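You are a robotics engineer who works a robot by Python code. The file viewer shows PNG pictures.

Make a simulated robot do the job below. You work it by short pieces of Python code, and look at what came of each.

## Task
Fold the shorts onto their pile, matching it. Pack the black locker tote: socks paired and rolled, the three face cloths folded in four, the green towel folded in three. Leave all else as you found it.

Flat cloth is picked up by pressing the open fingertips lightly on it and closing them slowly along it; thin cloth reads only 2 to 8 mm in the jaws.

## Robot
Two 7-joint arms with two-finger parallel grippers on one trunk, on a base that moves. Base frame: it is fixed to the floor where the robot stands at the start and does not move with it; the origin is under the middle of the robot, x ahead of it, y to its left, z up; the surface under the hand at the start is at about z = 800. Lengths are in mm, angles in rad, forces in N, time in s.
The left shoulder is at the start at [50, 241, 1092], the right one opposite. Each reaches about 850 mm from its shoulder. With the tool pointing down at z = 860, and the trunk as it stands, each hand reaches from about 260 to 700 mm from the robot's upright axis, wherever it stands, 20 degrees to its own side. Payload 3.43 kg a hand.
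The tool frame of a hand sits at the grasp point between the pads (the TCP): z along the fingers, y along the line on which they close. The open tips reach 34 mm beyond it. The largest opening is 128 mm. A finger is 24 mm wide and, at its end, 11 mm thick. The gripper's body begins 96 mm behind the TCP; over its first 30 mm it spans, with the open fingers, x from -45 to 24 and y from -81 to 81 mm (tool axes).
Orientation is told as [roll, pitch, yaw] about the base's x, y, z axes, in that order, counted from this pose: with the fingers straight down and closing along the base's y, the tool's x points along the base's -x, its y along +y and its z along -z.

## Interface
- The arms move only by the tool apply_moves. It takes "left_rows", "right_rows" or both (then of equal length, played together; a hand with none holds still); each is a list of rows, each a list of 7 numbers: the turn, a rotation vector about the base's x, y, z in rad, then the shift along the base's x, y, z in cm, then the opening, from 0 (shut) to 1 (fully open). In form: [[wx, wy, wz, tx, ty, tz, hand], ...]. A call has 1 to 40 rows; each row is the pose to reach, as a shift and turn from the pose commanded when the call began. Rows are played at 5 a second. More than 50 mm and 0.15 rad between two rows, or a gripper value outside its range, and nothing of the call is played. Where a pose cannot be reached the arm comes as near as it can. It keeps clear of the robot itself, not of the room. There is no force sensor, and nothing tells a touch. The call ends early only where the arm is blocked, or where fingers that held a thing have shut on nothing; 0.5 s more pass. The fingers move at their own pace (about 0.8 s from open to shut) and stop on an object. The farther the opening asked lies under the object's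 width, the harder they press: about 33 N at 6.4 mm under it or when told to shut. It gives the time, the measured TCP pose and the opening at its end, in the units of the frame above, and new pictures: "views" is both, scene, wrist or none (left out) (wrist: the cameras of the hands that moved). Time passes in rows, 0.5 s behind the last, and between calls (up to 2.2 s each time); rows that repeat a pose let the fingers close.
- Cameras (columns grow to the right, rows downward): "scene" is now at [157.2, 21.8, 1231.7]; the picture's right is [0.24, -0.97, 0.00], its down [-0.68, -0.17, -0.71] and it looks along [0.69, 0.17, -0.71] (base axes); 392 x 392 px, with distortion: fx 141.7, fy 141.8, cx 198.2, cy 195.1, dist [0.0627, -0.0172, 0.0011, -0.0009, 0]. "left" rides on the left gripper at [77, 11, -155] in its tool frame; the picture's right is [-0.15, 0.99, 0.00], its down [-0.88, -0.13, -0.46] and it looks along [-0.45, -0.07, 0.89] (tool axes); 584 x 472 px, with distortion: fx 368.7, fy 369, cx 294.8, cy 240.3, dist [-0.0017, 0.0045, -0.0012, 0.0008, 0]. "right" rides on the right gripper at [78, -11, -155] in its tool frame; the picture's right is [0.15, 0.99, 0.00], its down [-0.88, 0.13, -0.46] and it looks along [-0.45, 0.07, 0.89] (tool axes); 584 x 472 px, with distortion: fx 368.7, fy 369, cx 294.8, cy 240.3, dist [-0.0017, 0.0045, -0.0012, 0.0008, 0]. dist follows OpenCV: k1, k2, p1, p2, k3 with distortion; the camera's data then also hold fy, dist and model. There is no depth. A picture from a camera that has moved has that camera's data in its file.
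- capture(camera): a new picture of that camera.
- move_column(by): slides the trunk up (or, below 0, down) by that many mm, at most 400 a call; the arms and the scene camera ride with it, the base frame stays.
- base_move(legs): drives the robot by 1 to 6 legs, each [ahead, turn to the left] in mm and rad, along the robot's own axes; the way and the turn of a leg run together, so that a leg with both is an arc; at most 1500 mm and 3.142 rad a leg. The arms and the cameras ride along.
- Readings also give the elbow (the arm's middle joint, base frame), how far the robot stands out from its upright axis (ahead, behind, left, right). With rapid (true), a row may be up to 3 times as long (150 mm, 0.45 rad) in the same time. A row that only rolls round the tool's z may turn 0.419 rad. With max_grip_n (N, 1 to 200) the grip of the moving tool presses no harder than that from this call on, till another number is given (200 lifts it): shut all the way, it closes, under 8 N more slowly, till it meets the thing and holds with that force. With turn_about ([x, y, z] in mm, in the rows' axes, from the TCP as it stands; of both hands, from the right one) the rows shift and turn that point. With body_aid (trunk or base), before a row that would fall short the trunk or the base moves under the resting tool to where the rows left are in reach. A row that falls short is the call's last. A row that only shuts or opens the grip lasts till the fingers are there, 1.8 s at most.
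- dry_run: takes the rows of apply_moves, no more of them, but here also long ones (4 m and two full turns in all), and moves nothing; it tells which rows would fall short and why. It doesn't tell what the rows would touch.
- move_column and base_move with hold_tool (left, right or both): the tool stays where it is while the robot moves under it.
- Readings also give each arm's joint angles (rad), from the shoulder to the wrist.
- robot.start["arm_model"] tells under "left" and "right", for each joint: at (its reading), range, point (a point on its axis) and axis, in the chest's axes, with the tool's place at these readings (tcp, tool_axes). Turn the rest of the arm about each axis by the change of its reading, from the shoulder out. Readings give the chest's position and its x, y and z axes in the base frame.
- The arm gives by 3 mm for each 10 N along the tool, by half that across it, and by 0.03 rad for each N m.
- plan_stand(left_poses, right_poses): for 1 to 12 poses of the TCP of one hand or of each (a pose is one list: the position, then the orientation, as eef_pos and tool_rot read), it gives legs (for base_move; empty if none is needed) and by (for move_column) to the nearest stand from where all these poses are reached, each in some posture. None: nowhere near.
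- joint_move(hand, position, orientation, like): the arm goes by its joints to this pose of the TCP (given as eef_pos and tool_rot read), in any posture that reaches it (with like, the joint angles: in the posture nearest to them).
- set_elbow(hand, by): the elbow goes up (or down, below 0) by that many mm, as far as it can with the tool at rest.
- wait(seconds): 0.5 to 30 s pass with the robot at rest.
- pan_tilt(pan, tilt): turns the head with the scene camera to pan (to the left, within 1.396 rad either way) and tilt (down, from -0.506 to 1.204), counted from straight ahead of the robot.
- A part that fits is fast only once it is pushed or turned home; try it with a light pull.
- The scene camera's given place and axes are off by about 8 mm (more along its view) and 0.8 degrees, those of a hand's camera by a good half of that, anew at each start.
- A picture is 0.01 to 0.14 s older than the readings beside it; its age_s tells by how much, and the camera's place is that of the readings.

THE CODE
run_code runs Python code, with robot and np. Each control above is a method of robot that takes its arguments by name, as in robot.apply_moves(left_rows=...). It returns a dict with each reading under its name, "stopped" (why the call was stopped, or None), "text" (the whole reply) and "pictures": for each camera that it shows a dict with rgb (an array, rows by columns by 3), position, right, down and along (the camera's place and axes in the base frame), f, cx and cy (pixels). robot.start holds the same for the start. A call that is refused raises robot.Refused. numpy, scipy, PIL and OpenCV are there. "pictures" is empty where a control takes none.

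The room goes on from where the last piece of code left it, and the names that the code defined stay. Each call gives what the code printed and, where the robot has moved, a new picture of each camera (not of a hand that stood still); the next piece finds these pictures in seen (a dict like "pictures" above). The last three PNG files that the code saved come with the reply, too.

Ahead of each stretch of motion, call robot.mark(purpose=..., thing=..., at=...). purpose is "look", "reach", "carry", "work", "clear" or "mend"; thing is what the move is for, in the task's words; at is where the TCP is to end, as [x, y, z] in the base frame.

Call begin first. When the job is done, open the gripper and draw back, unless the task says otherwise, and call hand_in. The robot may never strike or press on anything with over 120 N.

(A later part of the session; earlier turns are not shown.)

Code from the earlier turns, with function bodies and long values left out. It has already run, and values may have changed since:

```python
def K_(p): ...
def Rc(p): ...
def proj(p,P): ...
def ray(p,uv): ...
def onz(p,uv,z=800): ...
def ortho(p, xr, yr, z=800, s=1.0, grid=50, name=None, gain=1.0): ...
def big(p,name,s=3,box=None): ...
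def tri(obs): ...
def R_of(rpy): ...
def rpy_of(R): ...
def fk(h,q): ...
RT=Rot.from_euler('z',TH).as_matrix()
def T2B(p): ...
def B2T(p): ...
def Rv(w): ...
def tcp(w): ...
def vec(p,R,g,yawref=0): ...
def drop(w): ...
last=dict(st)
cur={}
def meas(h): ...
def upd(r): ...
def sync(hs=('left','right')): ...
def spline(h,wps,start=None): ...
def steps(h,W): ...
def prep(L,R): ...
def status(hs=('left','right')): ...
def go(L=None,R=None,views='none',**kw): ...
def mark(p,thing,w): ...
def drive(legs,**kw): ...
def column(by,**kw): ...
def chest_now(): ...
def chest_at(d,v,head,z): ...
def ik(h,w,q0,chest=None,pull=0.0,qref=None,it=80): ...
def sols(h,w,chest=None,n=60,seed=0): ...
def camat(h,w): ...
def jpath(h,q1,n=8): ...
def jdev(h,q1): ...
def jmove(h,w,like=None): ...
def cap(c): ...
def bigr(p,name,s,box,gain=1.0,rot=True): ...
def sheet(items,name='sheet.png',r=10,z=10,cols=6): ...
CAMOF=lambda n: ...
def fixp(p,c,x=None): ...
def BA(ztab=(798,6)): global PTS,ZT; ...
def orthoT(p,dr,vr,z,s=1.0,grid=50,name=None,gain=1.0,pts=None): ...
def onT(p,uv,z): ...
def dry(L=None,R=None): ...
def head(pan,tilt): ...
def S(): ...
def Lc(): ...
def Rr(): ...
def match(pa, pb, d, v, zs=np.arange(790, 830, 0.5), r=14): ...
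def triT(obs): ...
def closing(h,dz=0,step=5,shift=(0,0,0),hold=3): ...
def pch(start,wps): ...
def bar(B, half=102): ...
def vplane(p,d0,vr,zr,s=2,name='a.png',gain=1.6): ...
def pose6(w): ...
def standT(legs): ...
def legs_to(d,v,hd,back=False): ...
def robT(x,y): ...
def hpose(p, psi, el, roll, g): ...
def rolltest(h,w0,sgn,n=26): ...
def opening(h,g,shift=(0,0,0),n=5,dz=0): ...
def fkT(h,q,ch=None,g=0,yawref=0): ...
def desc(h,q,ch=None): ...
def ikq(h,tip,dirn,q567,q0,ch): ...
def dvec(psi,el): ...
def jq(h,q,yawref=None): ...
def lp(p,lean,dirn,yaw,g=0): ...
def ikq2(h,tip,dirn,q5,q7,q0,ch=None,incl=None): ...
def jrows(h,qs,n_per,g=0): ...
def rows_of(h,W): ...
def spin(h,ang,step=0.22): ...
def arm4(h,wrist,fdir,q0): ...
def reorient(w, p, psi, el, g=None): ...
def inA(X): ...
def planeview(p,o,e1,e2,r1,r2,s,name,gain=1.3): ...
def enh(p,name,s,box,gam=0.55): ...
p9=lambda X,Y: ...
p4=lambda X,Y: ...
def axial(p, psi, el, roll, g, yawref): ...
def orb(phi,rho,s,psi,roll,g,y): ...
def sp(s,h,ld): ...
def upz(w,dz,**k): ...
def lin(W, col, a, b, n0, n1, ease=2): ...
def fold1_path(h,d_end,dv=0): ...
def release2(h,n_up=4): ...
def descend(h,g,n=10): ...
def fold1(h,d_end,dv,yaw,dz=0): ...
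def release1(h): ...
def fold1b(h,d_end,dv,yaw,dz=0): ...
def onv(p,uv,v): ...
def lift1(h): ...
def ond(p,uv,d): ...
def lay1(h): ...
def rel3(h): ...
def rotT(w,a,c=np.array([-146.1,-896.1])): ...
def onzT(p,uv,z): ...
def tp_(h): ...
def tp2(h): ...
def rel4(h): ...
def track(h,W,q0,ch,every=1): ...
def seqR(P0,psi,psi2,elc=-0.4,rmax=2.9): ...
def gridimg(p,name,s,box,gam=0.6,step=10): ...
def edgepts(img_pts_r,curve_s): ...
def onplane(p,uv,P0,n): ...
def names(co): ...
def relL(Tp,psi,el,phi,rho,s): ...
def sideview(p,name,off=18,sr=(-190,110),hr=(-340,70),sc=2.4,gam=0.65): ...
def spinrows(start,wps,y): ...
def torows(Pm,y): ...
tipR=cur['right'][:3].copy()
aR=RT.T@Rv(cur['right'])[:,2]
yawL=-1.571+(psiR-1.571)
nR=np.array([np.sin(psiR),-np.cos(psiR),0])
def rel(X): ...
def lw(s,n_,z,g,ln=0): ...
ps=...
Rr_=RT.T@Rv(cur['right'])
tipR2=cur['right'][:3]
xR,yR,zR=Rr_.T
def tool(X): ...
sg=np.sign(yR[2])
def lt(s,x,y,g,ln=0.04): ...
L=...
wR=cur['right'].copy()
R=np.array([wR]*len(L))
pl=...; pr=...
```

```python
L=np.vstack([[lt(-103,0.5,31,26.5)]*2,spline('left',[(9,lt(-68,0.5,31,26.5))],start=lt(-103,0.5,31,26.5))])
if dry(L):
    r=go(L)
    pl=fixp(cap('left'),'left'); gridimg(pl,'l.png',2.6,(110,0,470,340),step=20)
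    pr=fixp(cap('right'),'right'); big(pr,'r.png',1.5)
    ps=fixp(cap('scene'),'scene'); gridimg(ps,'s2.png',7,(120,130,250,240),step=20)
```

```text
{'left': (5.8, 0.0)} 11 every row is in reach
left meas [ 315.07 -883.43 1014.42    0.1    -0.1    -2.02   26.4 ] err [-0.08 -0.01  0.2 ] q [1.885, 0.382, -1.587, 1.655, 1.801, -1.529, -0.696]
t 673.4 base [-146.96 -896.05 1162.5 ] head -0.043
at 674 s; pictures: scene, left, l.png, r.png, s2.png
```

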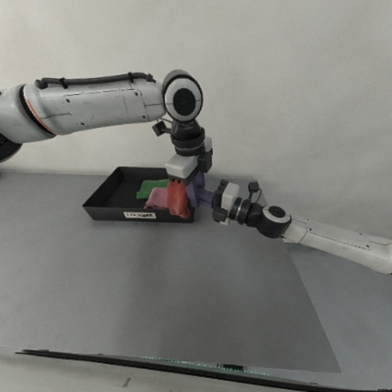

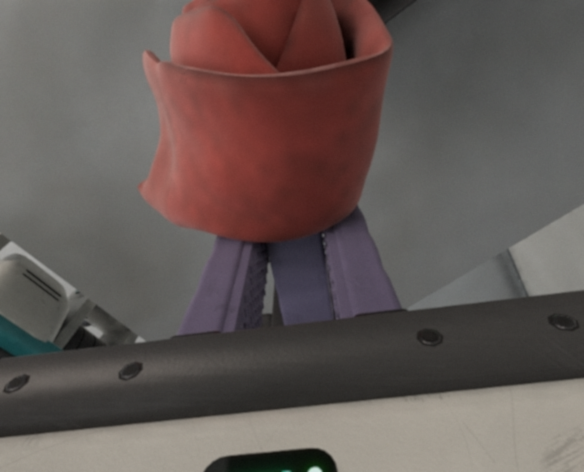

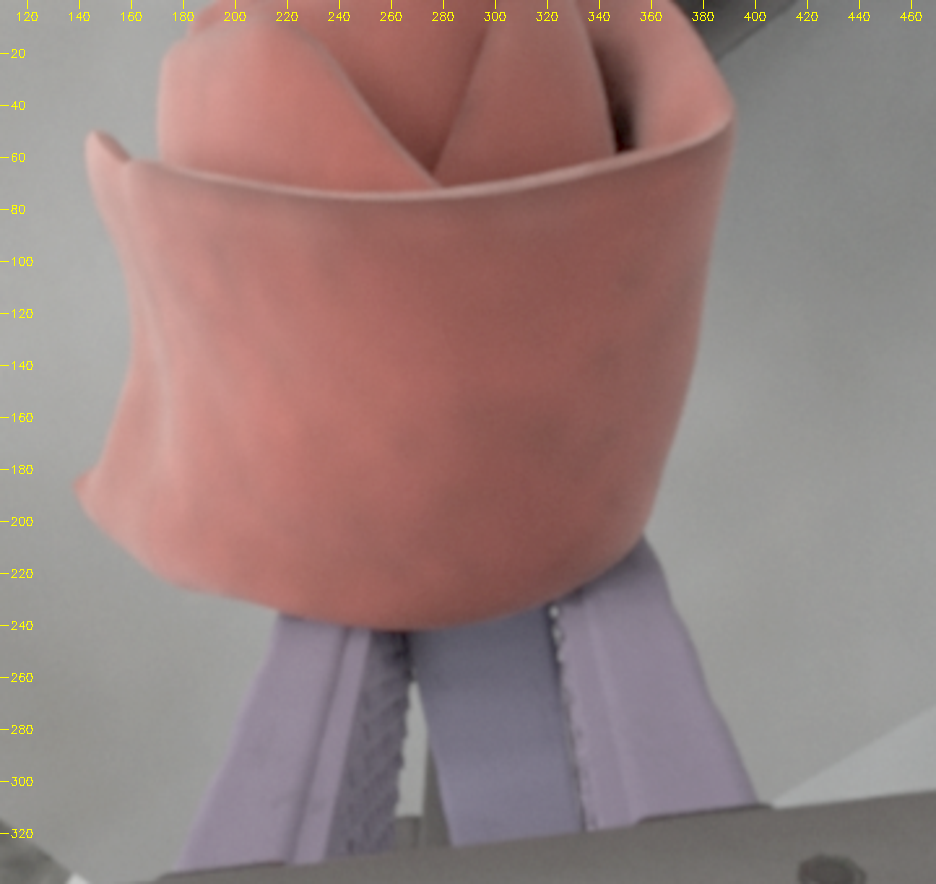

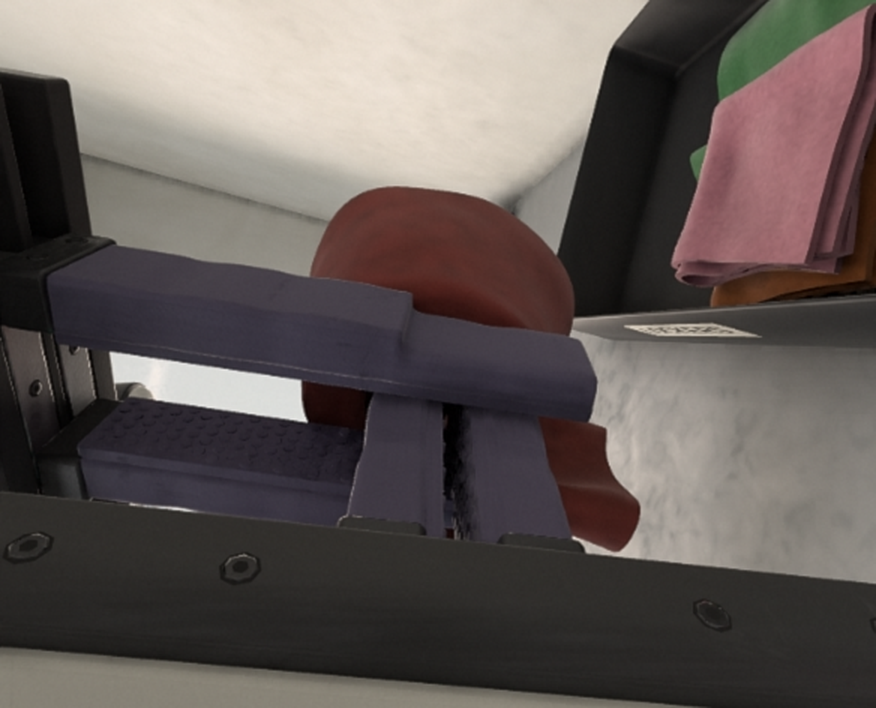

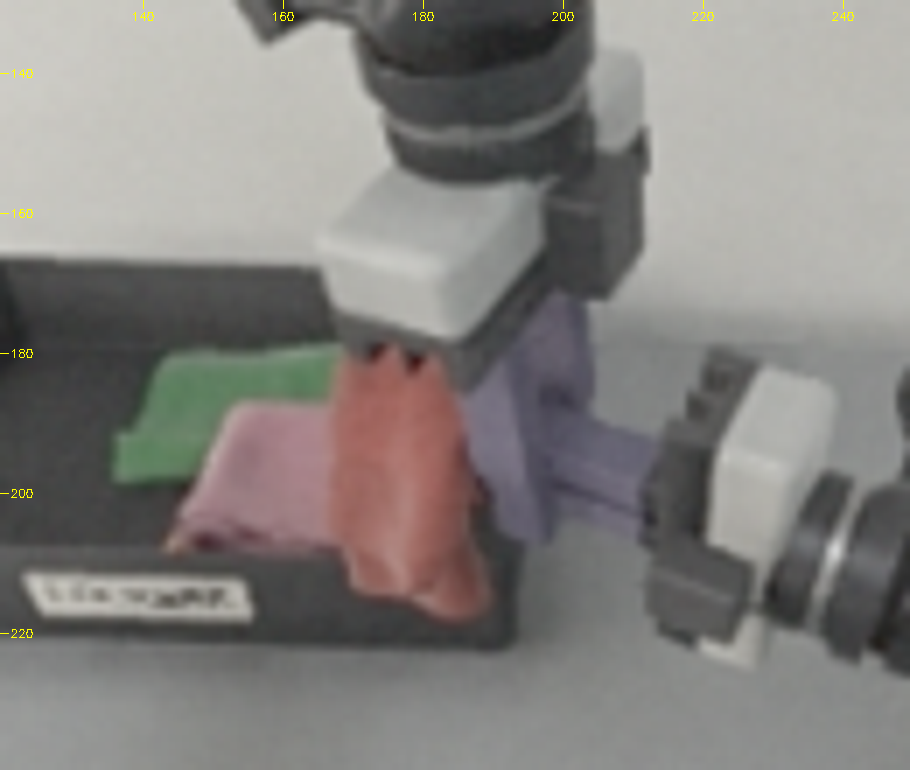

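```python
w0=cur['left'].copy()
L=np.vstack([[w0]*3,spline('left',[(7,lt(-46,0.5,31,26.5))]),[lt(-46,0.5,31,26.5)]*3])
wo=cur['right'].copy(); wo[6]=12.5; wcl=wo.copy(); wcl[6]=0
R=np.array([wo]*11+[wcl]*2)
if dry(L,R):
    r=go(L,R)
    pl=fixp(cap('left'),'left'); gridimg(pl,'l.png',2.6,(110,0,470,340),step=20)
    pr=fixp(cap('right'),'right'); big(pr,'r.png',1.5)
    ps=fixp(cap('scene'),'scene'); gridimg(ps,'s2.png',7,(120,130,250,240),step=20)
```

```text
{'left': (4.7, 0.0), 'right': (0.0, 0.0)} 13 every row is in reach
left meas [ 324.67 -863.39 1014.11    0.09   -0.1    -2.02   26.4 ] err [ 0.12  0.14 -0.11] q [1.876, 0.433, -1.585, 1.656, 1.796, -1.539, -0.745]
right meas [ 340.5  -820.29 1044.44    0.67    1.42   -3.45    4.7 ] err [ 0.35 -0.26 -0.47] q [1.084, 0.724, -1.405, 2.014, 2.815, 0.089, 2.941]
t 682.3 base [-146.87 -896.16 1162.5 ] head -0.043
at 682 s; pictures: scene, left, l.png, r.png, s2.png
```

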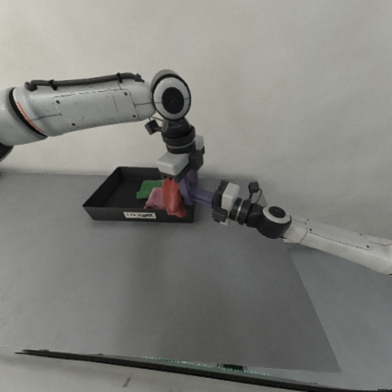

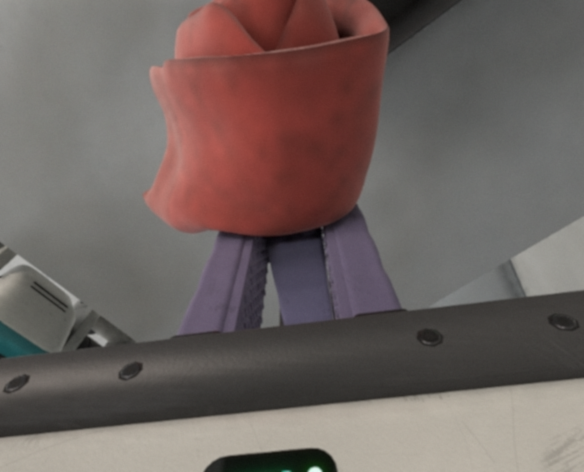

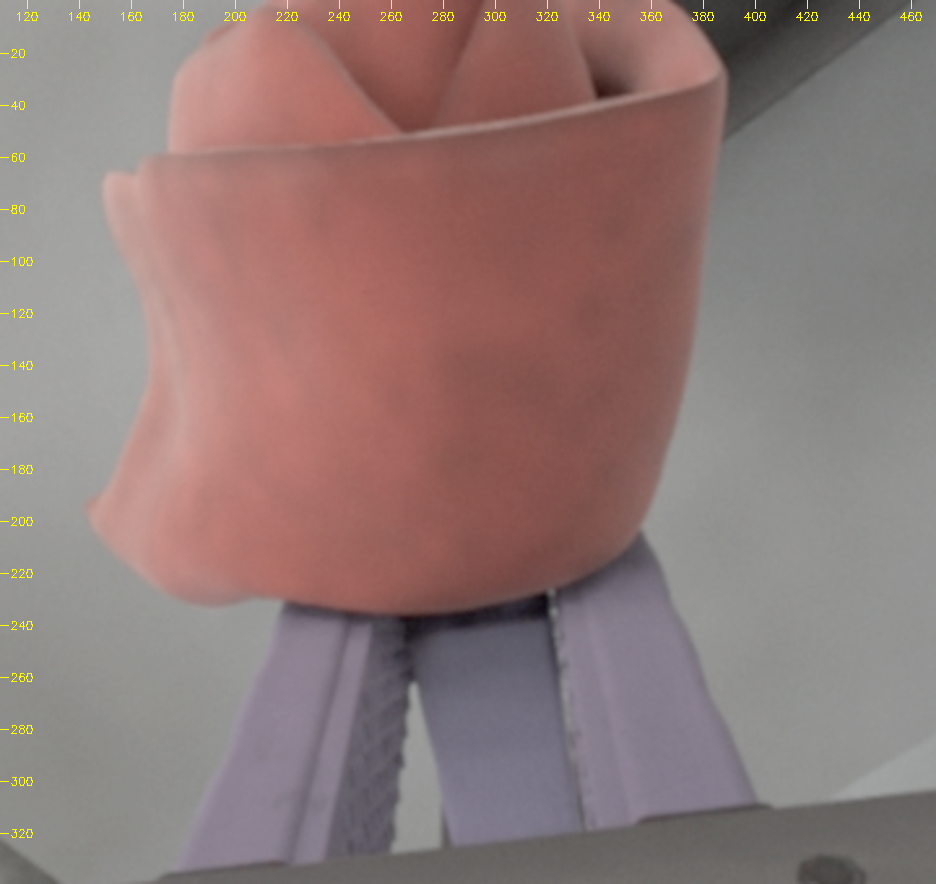

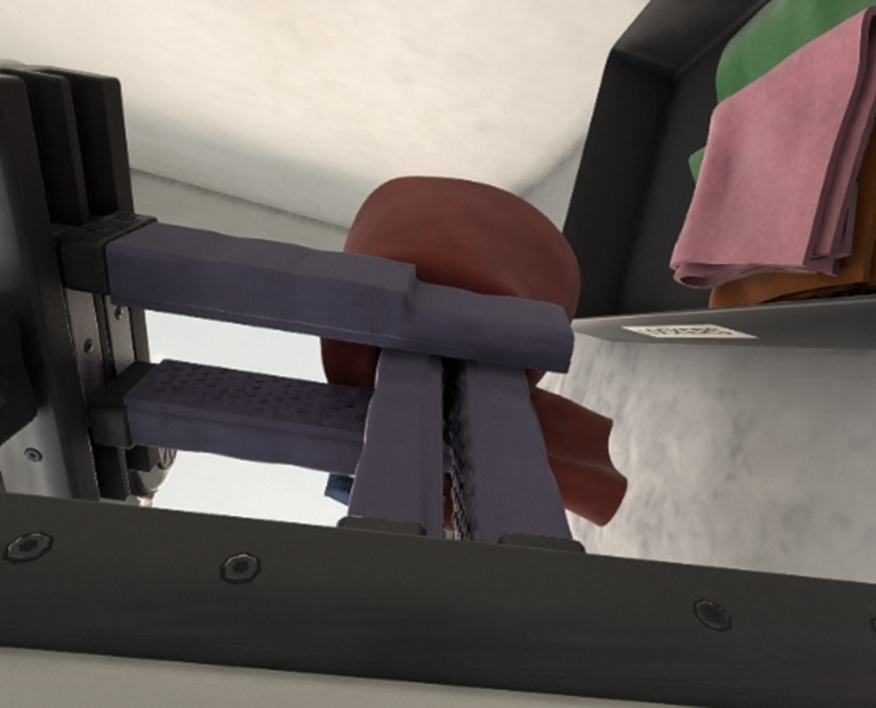

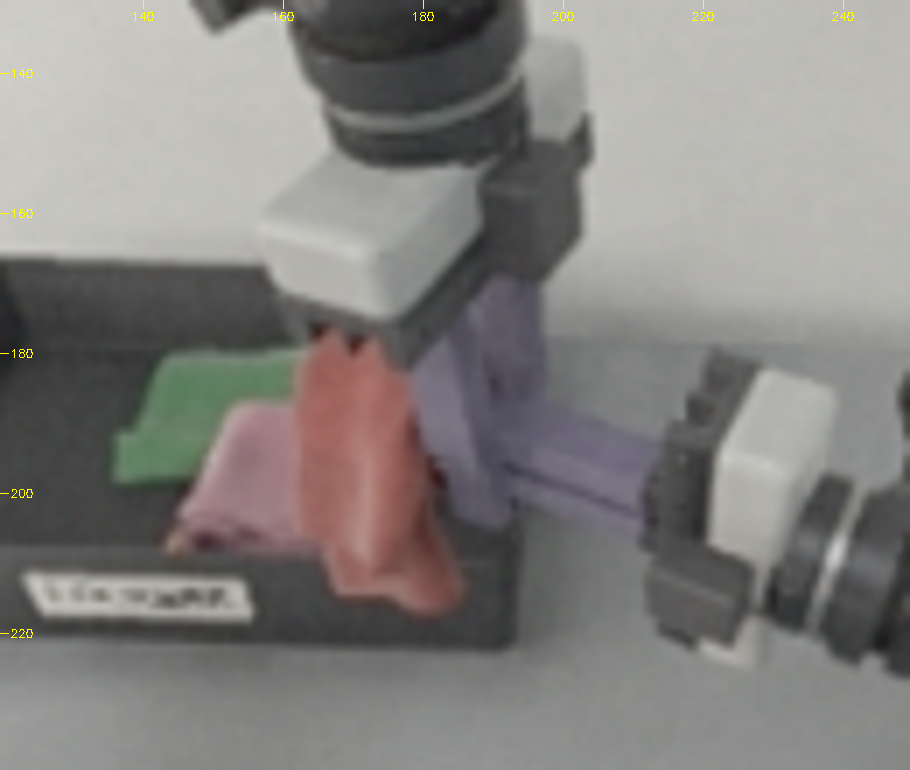

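```python
L=spline('left',[(3,lt(-52,0.5,28,45)),(9,lt(-50,-3,-52,85)),(13,lw(-10,-8,72,112,0.06)),(17,lw(28,-8,55,118,0.06))])
if dry(L):
    mark('mend','the socks',lw(23,0,-45,0))
    r=go(L)
    pl=fixp(cap('left'),'left'); gridimg(pl,'l.png',2.8,(130,40,470,340),step=20)
    ps=fixp(cap('scene'),'scene'); gridimg(ps,'s2.png',7,(120,130,250,240),step=20)
```

```text
{'left': (17.7, 0.045)} 17 every row is in reach
left meas [ 345.47 -792.37 1098.97   -0.03   -0.06   -2.02  116.2 ] err [ 0.43 -0.3  -0.43] q [1.983, 0.463, -1.541, 1.356, 1.953, -1.82, -1.012]
t 686.2 base [-146.87 -896.16 1164.1 ] head -0.043
at 687 s; pictures: scene, left, l.png, s2.png
```

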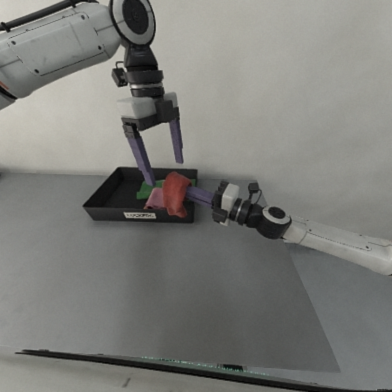

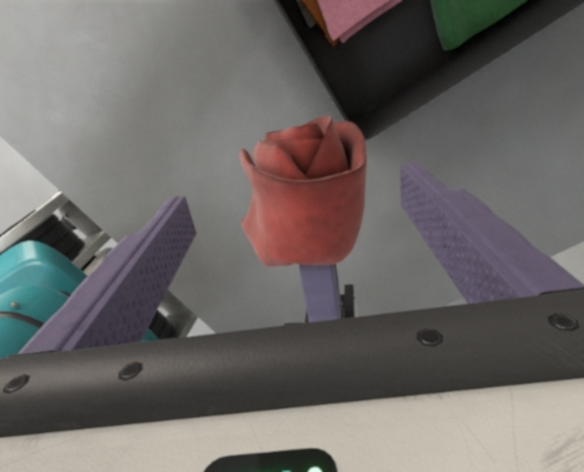

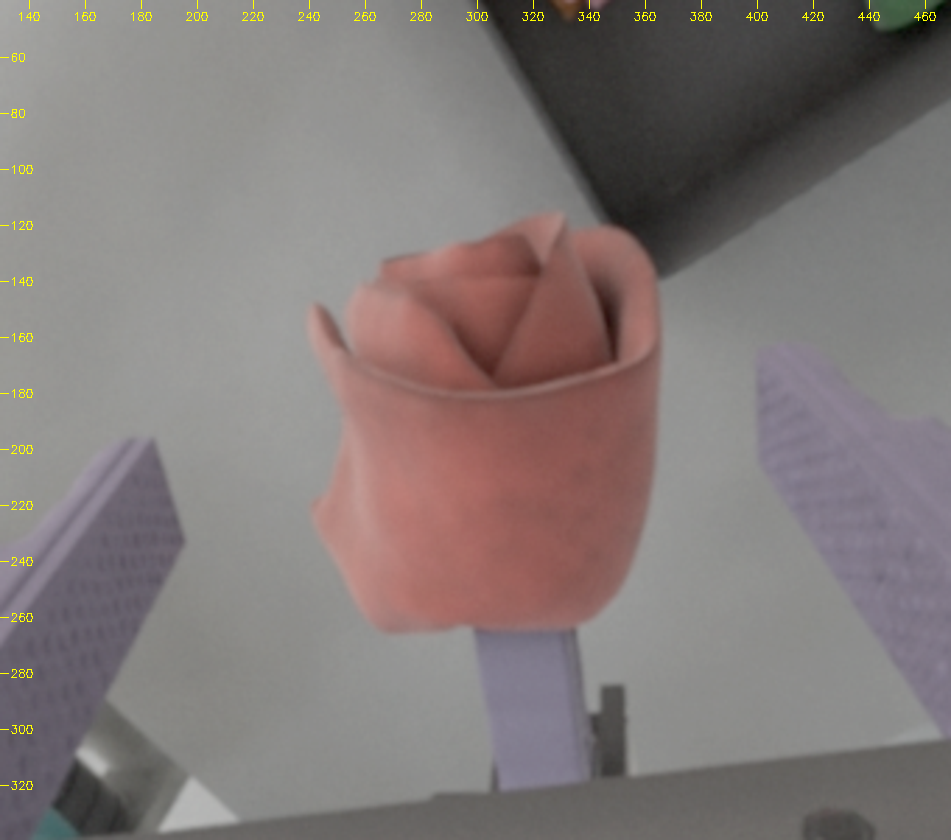

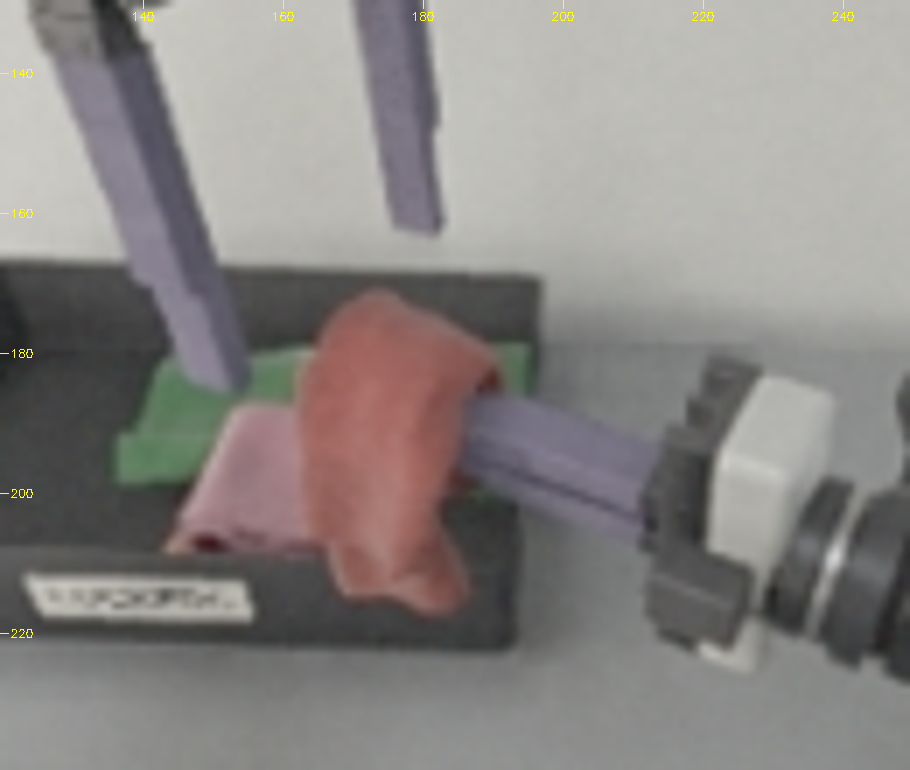

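```python
for nme,a,b in (('outer cuff',[163.5,203],[241,149]),('top front',[165,180],[300,181]),('far front',[173,171],[364,163]),('rear corner',[186,215],[241,224]),('rear top',[188,184],[315,264]),('inner',[165,180],[329,117])):
    X,res=triT([(ps,a),(pl,b)]); print(nme,rel(X),np.round(res,1).tolist())
for zz in (20,30,40): print(zz,[rel(X) for X in onplane(pl,[[300,181],[315,264],[329,117],[270,143]],tipR+[0,0,zz],np.array([0,0,1.]))])
```

```text
outer cuff [ 32. -46. -45.] [[-0.7, 0.2], [2.4, 1.5]]
top front [32. -8. 24.] [[2.0, -0.9], [-9.0, -5.4]]
far front [37. 34. 29.] [[0.7, -0.4], [-3.7, -2.4]]
rear corner [-46. -56. -55.] [[-4.0, 1.5], [11.4, 7.6]]
rear top [-36.  -0.  25.] [[-0.3, 0.2], [1.3, 0.9]]
inner [60. 17. -3.] [[1.2, -0.5], [-5.5, -3.5]]
20 [array([26., -3., 20.]), array([-38.,  -1.,  20.]), array([62., 19., 20.]), array([ 53., -17.,  20.])]
30 [array([30., -3., 30.]), array([-32.,  -1.,  30.]), array([65., 18., 30.]), array([ 55., -16.,  30.])]
40 [array([34., -2., 40.]), array([-25.,  -1.,  40.]), array([67., 18., 40.]), array([ 58., -15.,  40.])]
at 687 s; pictures: none, as the robot has not moved
```

```python
sync(['left'])
L=spline('left',[(4,lw(25,-7,10,114,0.03)),(9,lw(22,-6,-45,108))])
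C=[lw(22,-6*(g-26)/82 if g>26 else 0,-45,g) for g in (94,80,66,52,38,26,14,0,0)]
L=np.vstack([L,C])
if dry(L):
    r=go(L)
    pl=fixp(cap('left'),'left'); gridimg(pl,'l.png',3.2,(140,70,450,340),step=20)
    ps=fixp(cap('scene'),'scene'); gridimg(ps,'s2.png',7,(120,130,250,240),step=20); big(fixp(cap('right'),'right'),'r.png',1.5)
```

```text
{'left': (14.7, 0.011)} 18 every row is in reach
left meas [ 351.6  -798.92  999.8    -0.01    0.     -2.01   18.3 ] err [1.92 2.01 0.42] q [1.841, 0.471, -1.623, 1.497, 1.81, -1.663, -0.939]
t 692.0 base [-146.86 -896.06 1163.2 ] head -0.043
at 692 s; pictures: scene, left, l.png, s2.png, r.png
```

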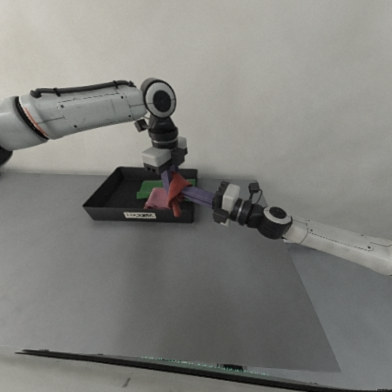

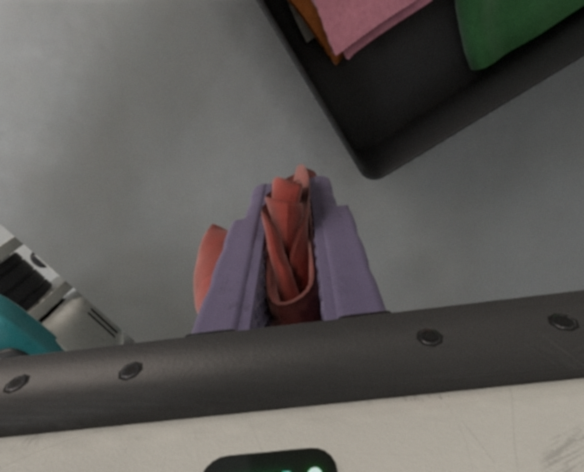

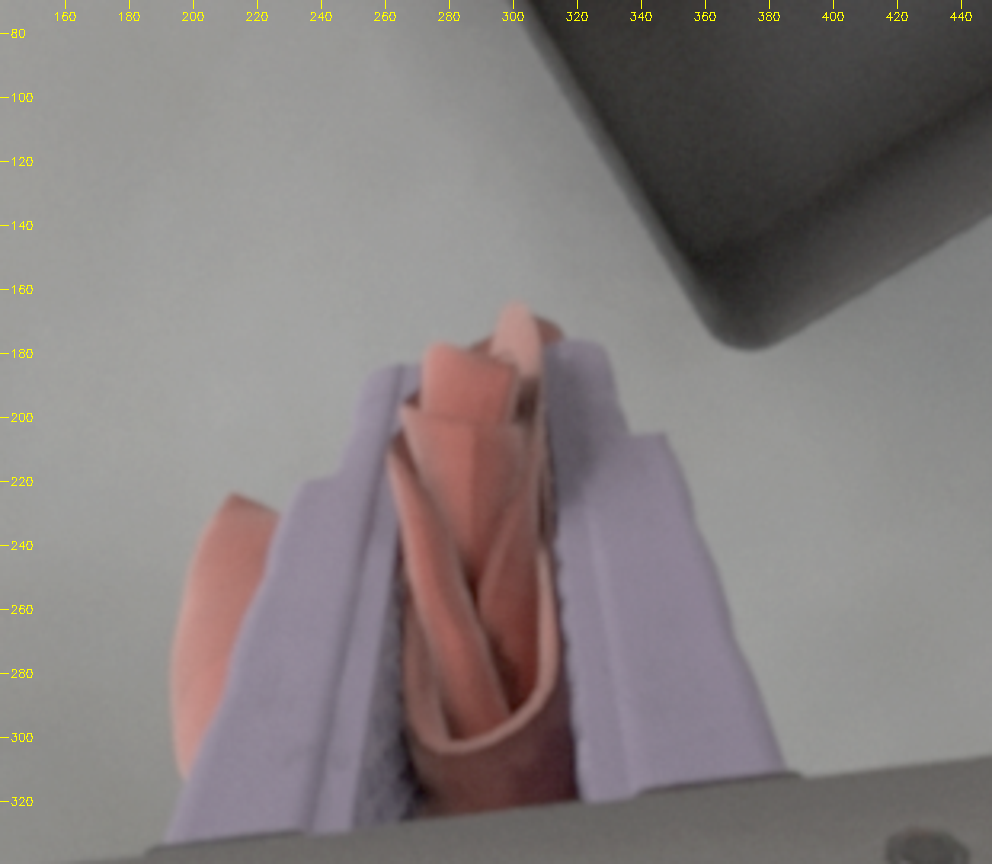

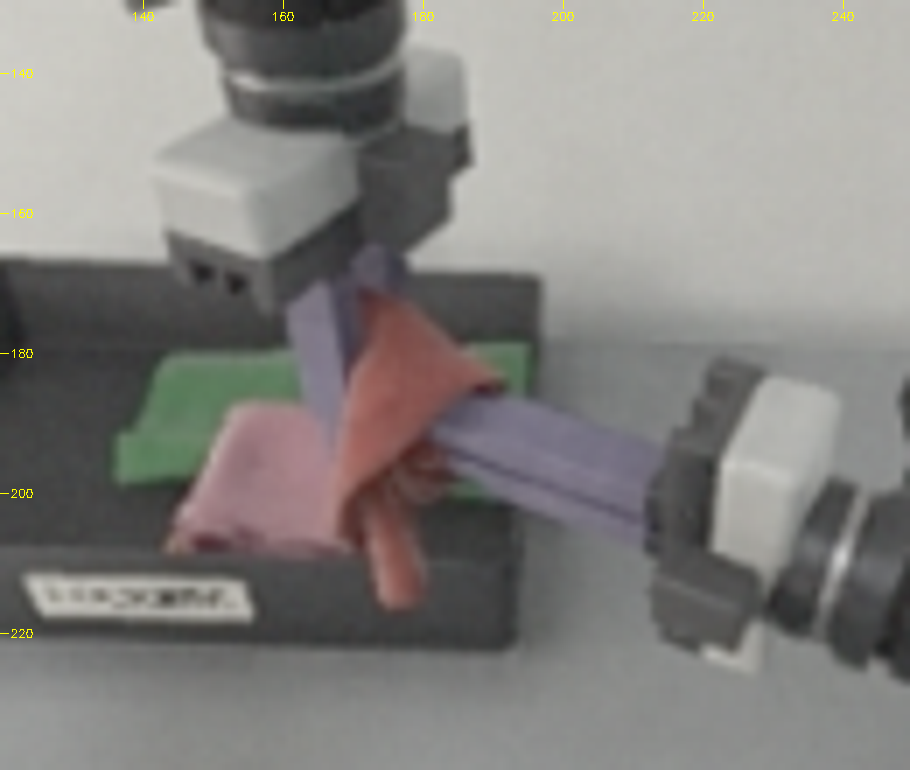

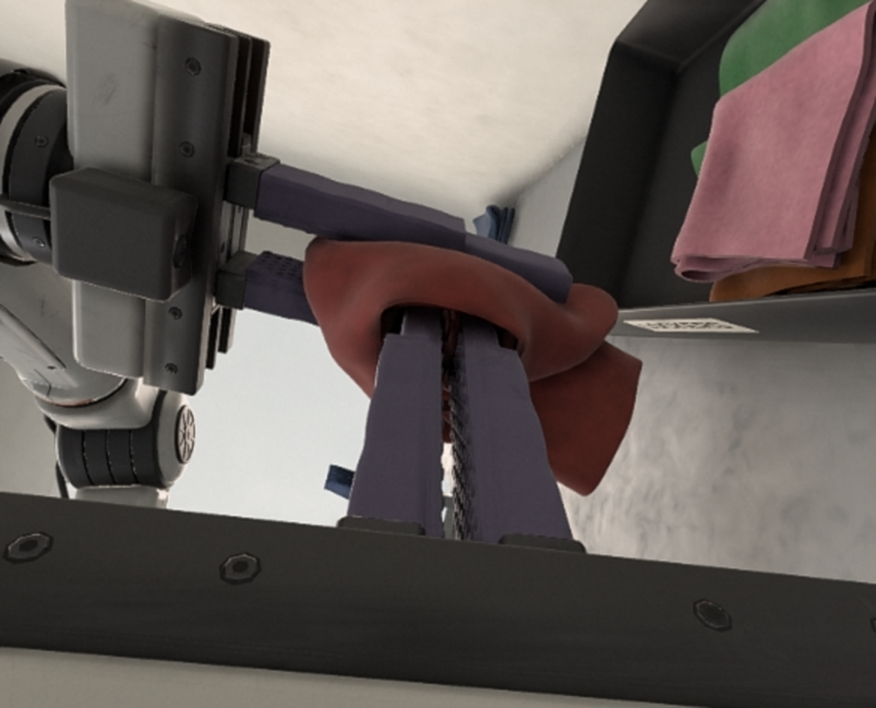

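```python
w0=cur['left'].copy()
L=np.vstack([[lw(24,0,-45,0)]*3,spline('left',[(5,lw(42,0,-45,0)),(11,lw(90,0,-44,0))],start=lw(24,0,-45,0))])
wo=cur['right'].copy(); wo[6]=12.5
R=np.array([wo]*len(L))
if dry(L,R):
    mark('mend','the socks',L[-1])
    r=go(L,R)
    pl=fixp(cap('left'),'left'); gridimg(pl,'l.png',3.2,(140,70,450,340),step=20)
    ps=fixp(cap('scene'),'scene'); gridimg(ps,'s2.png',7,(110,130,240,240),step=20); big(fixp(cap('right'),'right'),'r.png',3,(140,40,460,320))
```

```text
{'left': (10.9, 0.0), 'right': (0.0, 0.0)} 14 every row is in reach
left meas [ 379.23 -739.09 1000.6     0.     -0.     -2.02   14.9 ] err [0.27 0.47 0.01] q [1.843, 0.578, -1.641, 1.442, 1.785, -1.677, -1.107]
right meas [ 340.05 -820.54 1044.84    0.68    1.43   -3.45   12.1 ] err [-0.11 -0.51 -0.06] q [1.068, 0.723, -1.391, 2.012, 2.808, 0.08, 2.937]
t 695.3 base [-146.86 -896.06 1162.6 ] head -0.043
at 695 s; pictures: scene, right, left, l.png, s2.png, r.png
```

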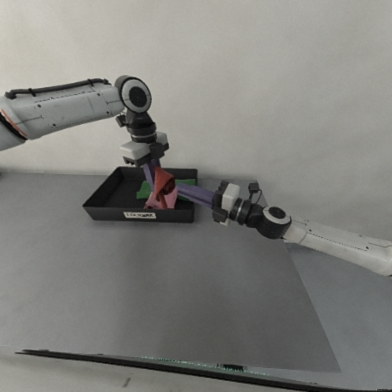

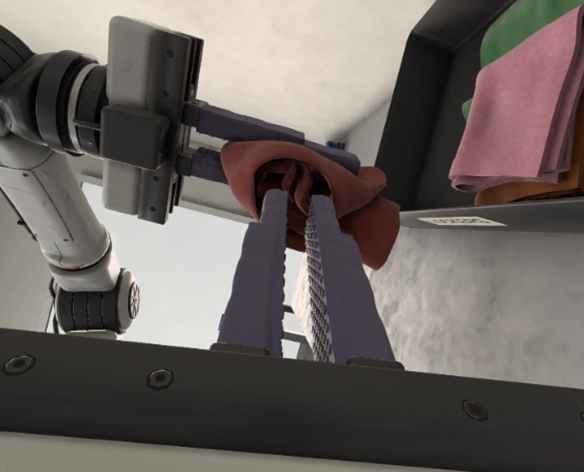

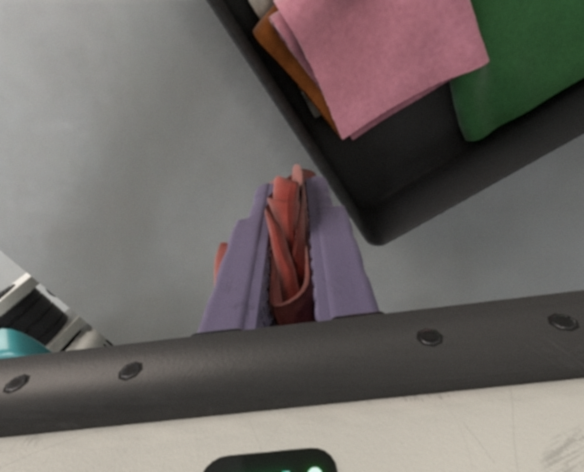

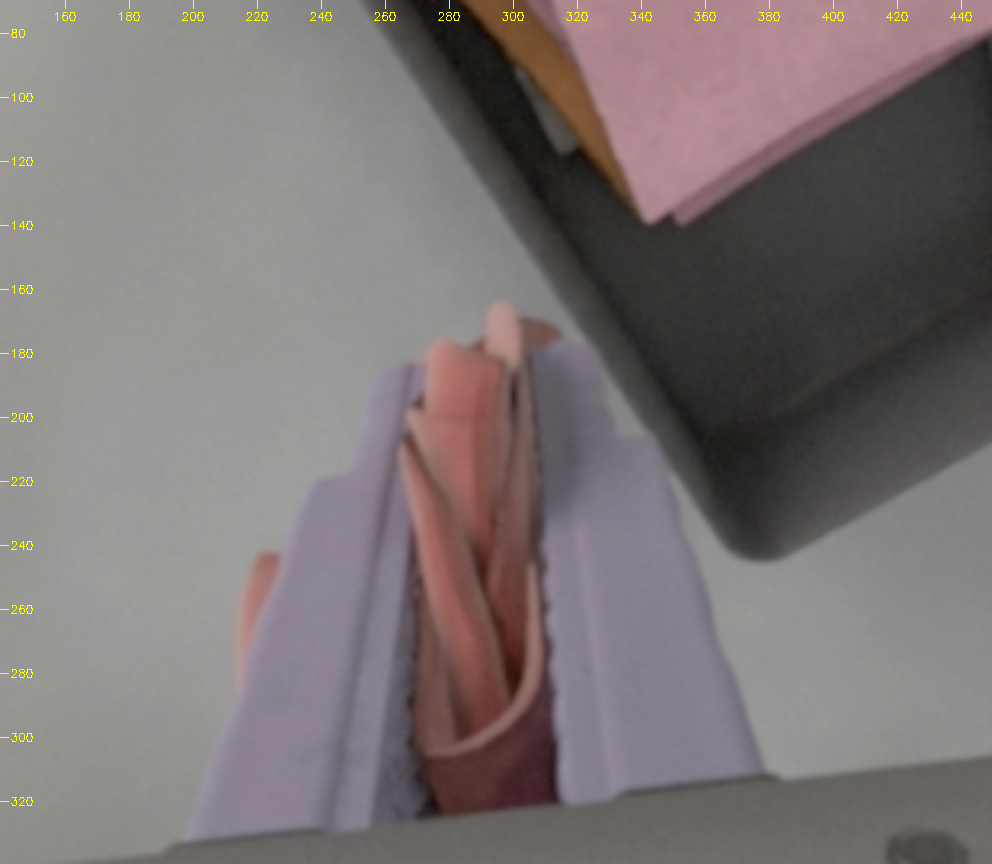

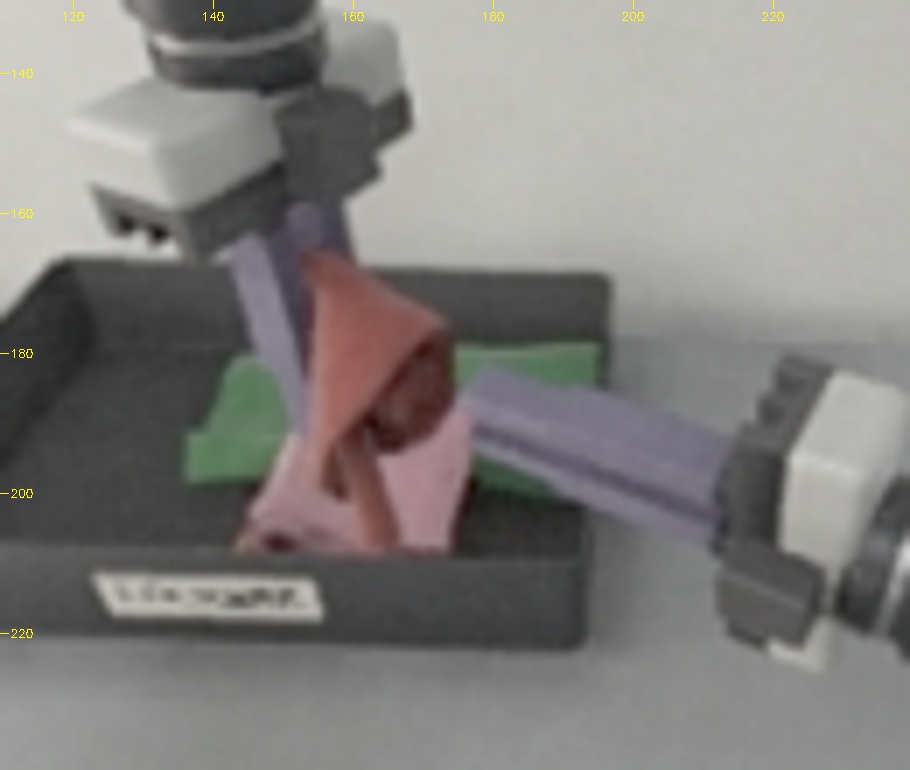

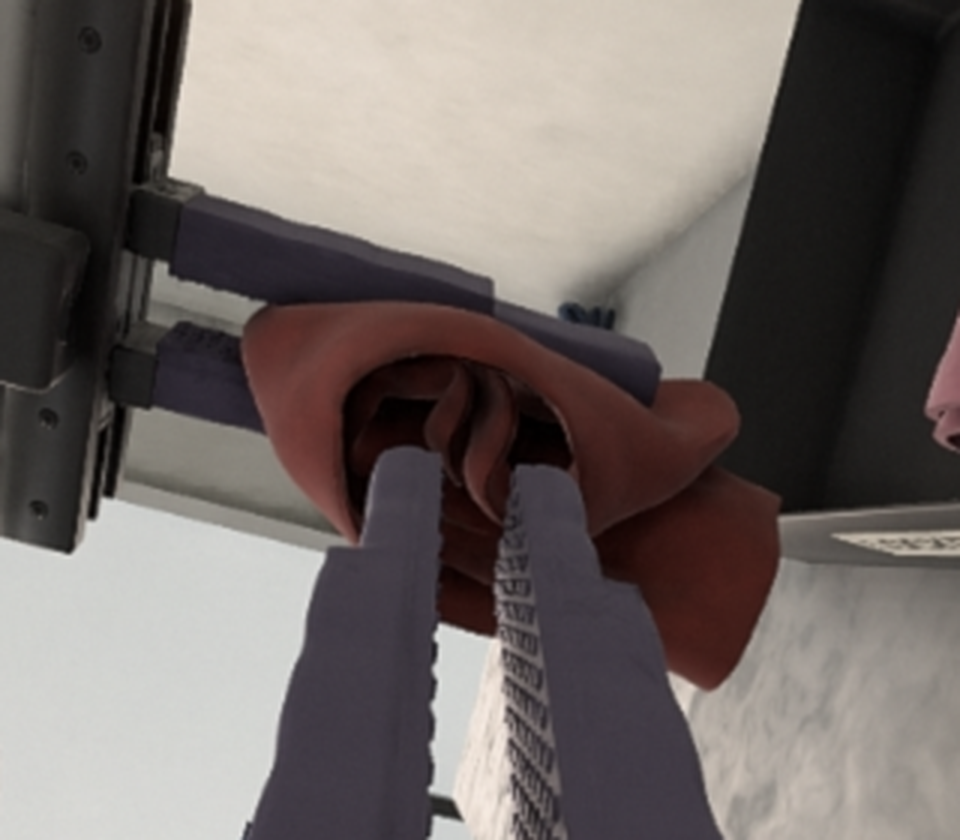

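```python
sync()
wp=np.array([572,-476,823,0.58,0.0,-1.571,0])
wa=np.array([600,-476,868,0.58,0.0,-1.571,0])
L=spline('left',[(9,[470,-590,995,0.22,0,-1.8,0]),(17,[580,-484,935,0.52,0,-1.59,0]),(22,wa)])
y=cur['right'][5]
Pm=pch([*cur['right'][:3],1.126,0,7.72],[(22,[275,-975,1040,0.85,-0.15,6.3])])
R=torows(Pm,y); R[:,6]=pch([12.5],[(12,[80]),(22,[80])])[:,0]
print(track('right',R,last['right_joint angles'],chest_now())[[5,11,16,21]].round(2))
if dry(L,R):
    mark('carry','rolled socks',wp)
    r=go(L,R)
    pl=fixp(cap('left'),'left'); enh(pl,'l.png',1.6,(0,0,584,472),0.6)
    ps=fixp(cap('scene'),'scene'); gridimg(ps,'s2.png',7,(70,120,210,230),step=20)
```

```text
[[   1.13    0.83   -1.47    2.13    2.71    0.17    2.82    0.      0.   1070.05]
 [   1.33    1.06   -1.71    2.34    2.58    0.31    2.47    0.      0.   1120.27]
 [   1.53    1.23   -1.93    2.47    2.57    0.36    2.09    0.      0.   1150.65]
 [   1.62    1.32   -2.02    2.48    2.59    0.35    1.88   19.92    0.04 1158.45]]
{'left': (25.2, 0.055), 'right': (11.3, 0.098)} 22 every row is in reach
left meas [ 599.63 -476.8   867.72    0.58   -0.01   -1.58   14.6 ] err [-0.37 -0.8  -0.28] q [1.468, 0.78, -1.632, 0.845, 1.532, -0.848, -1.44]
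right meas [ 277.03 -974.26 1039.73    0.94    1.07   -2.32   79.  ] err [ 2.03  0.74 -0.27] q [1.616, 1.309, -2.023, 2.51, 2.564, 0.353, 1.913]
t 700.2 base [-146.86 -896.06 1162.9 ] head -0.043
at 701 s; pictures: scene, right, left, l.png, s2.png
```

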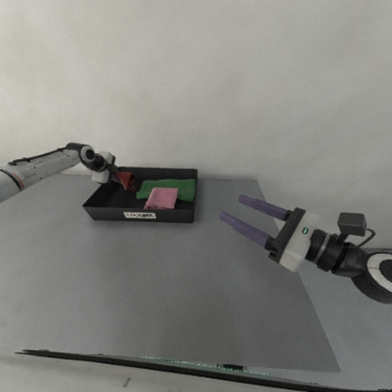

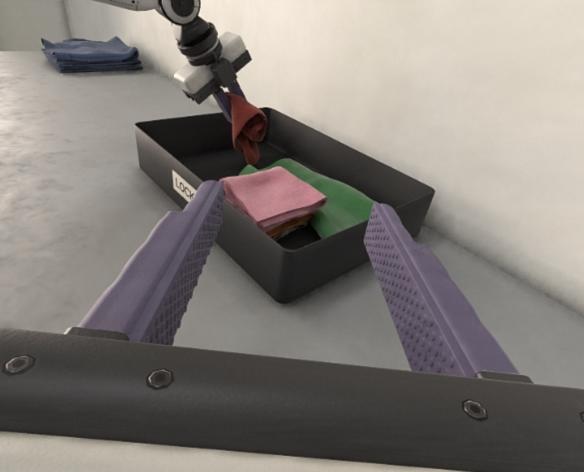

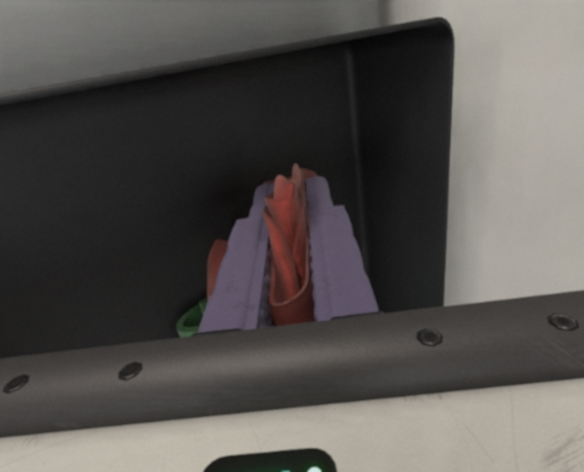

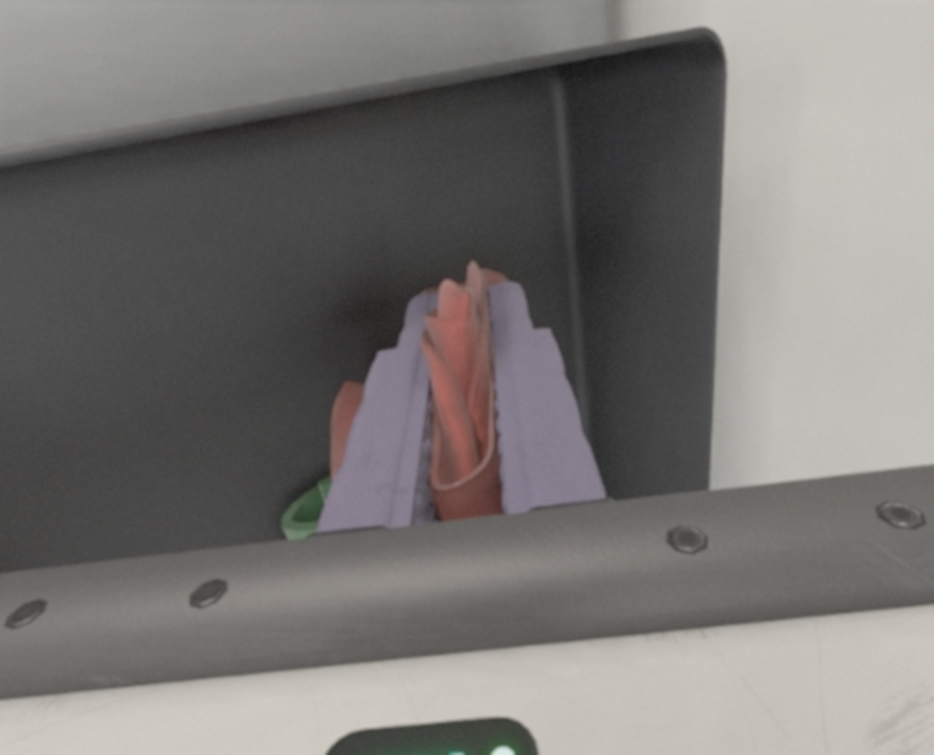

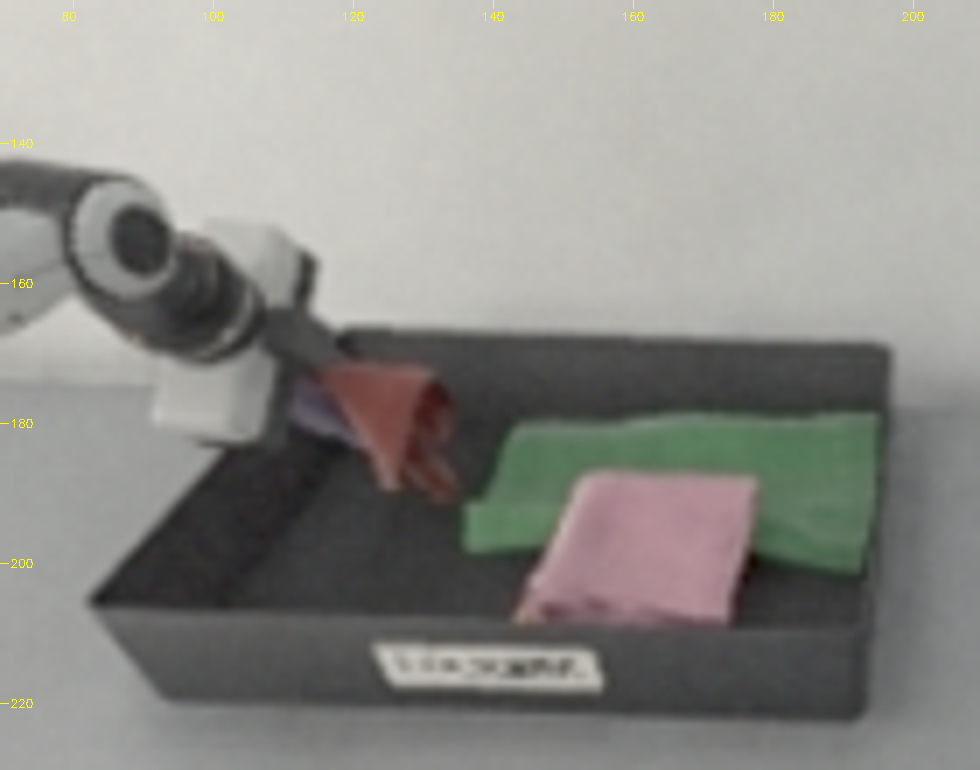

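```python
pr=Rr(); gridimg(pr,'r.png',9,(200,75,300,180))
```

```text
at 701 s; pictures: r.png
```

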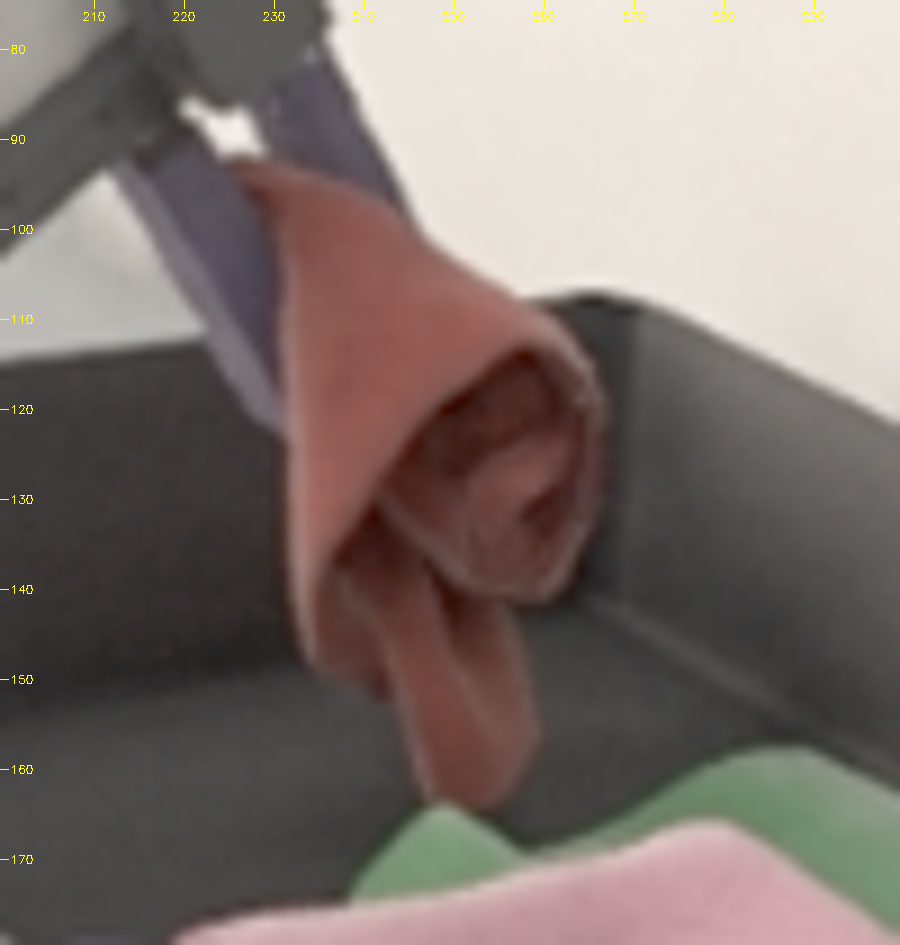

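```python
sync(['left'])
wp=np.array([570,-476,820,0.72,0.0,-1.571,0])
L=spline('left',[(4,[594,-476,842,0.63,0,-1.571,0]),(10,wp)])
Op=[]
for g in (20,26,32,38,44,50):
    w=wp.copy(); w[6]=g; w[2]+=(g-15)/2*0.62; w[0]-=(g-15)*0.2; Op.append(w)
L=np.vstack([L,Op])
if dry(L):
    r=go(L)
    pl=fixp(cap('left'),'left'); gridimg(pl,'l.png',3,(130,70,450,340),step=20)
    pr=fixp(cap('right'),'right'); gridimg(pr,'r.png',9,(185,90,295,190))
    ps=fixp(cap('scene'),'scene'); gridimg(ps,'s2.png',10,(80,150,170,220),step=20)
```

```text
{'left': (9.2, 0.02)} 16 every row is in reach
left meas [ 563.6  -475.74  831.31    0.72    0.     -1.57   50.5 ] err [0.6  0.26 0.46] q [1.395, 0.995, -1.728, 1.23, 1.23, -0.576, -1.059]
t 707.3 base [-146.87 -896.16 1163.5 ] head -0.043
at 708 s; pictures: scene, left, l.png, r.png, s2.png
```

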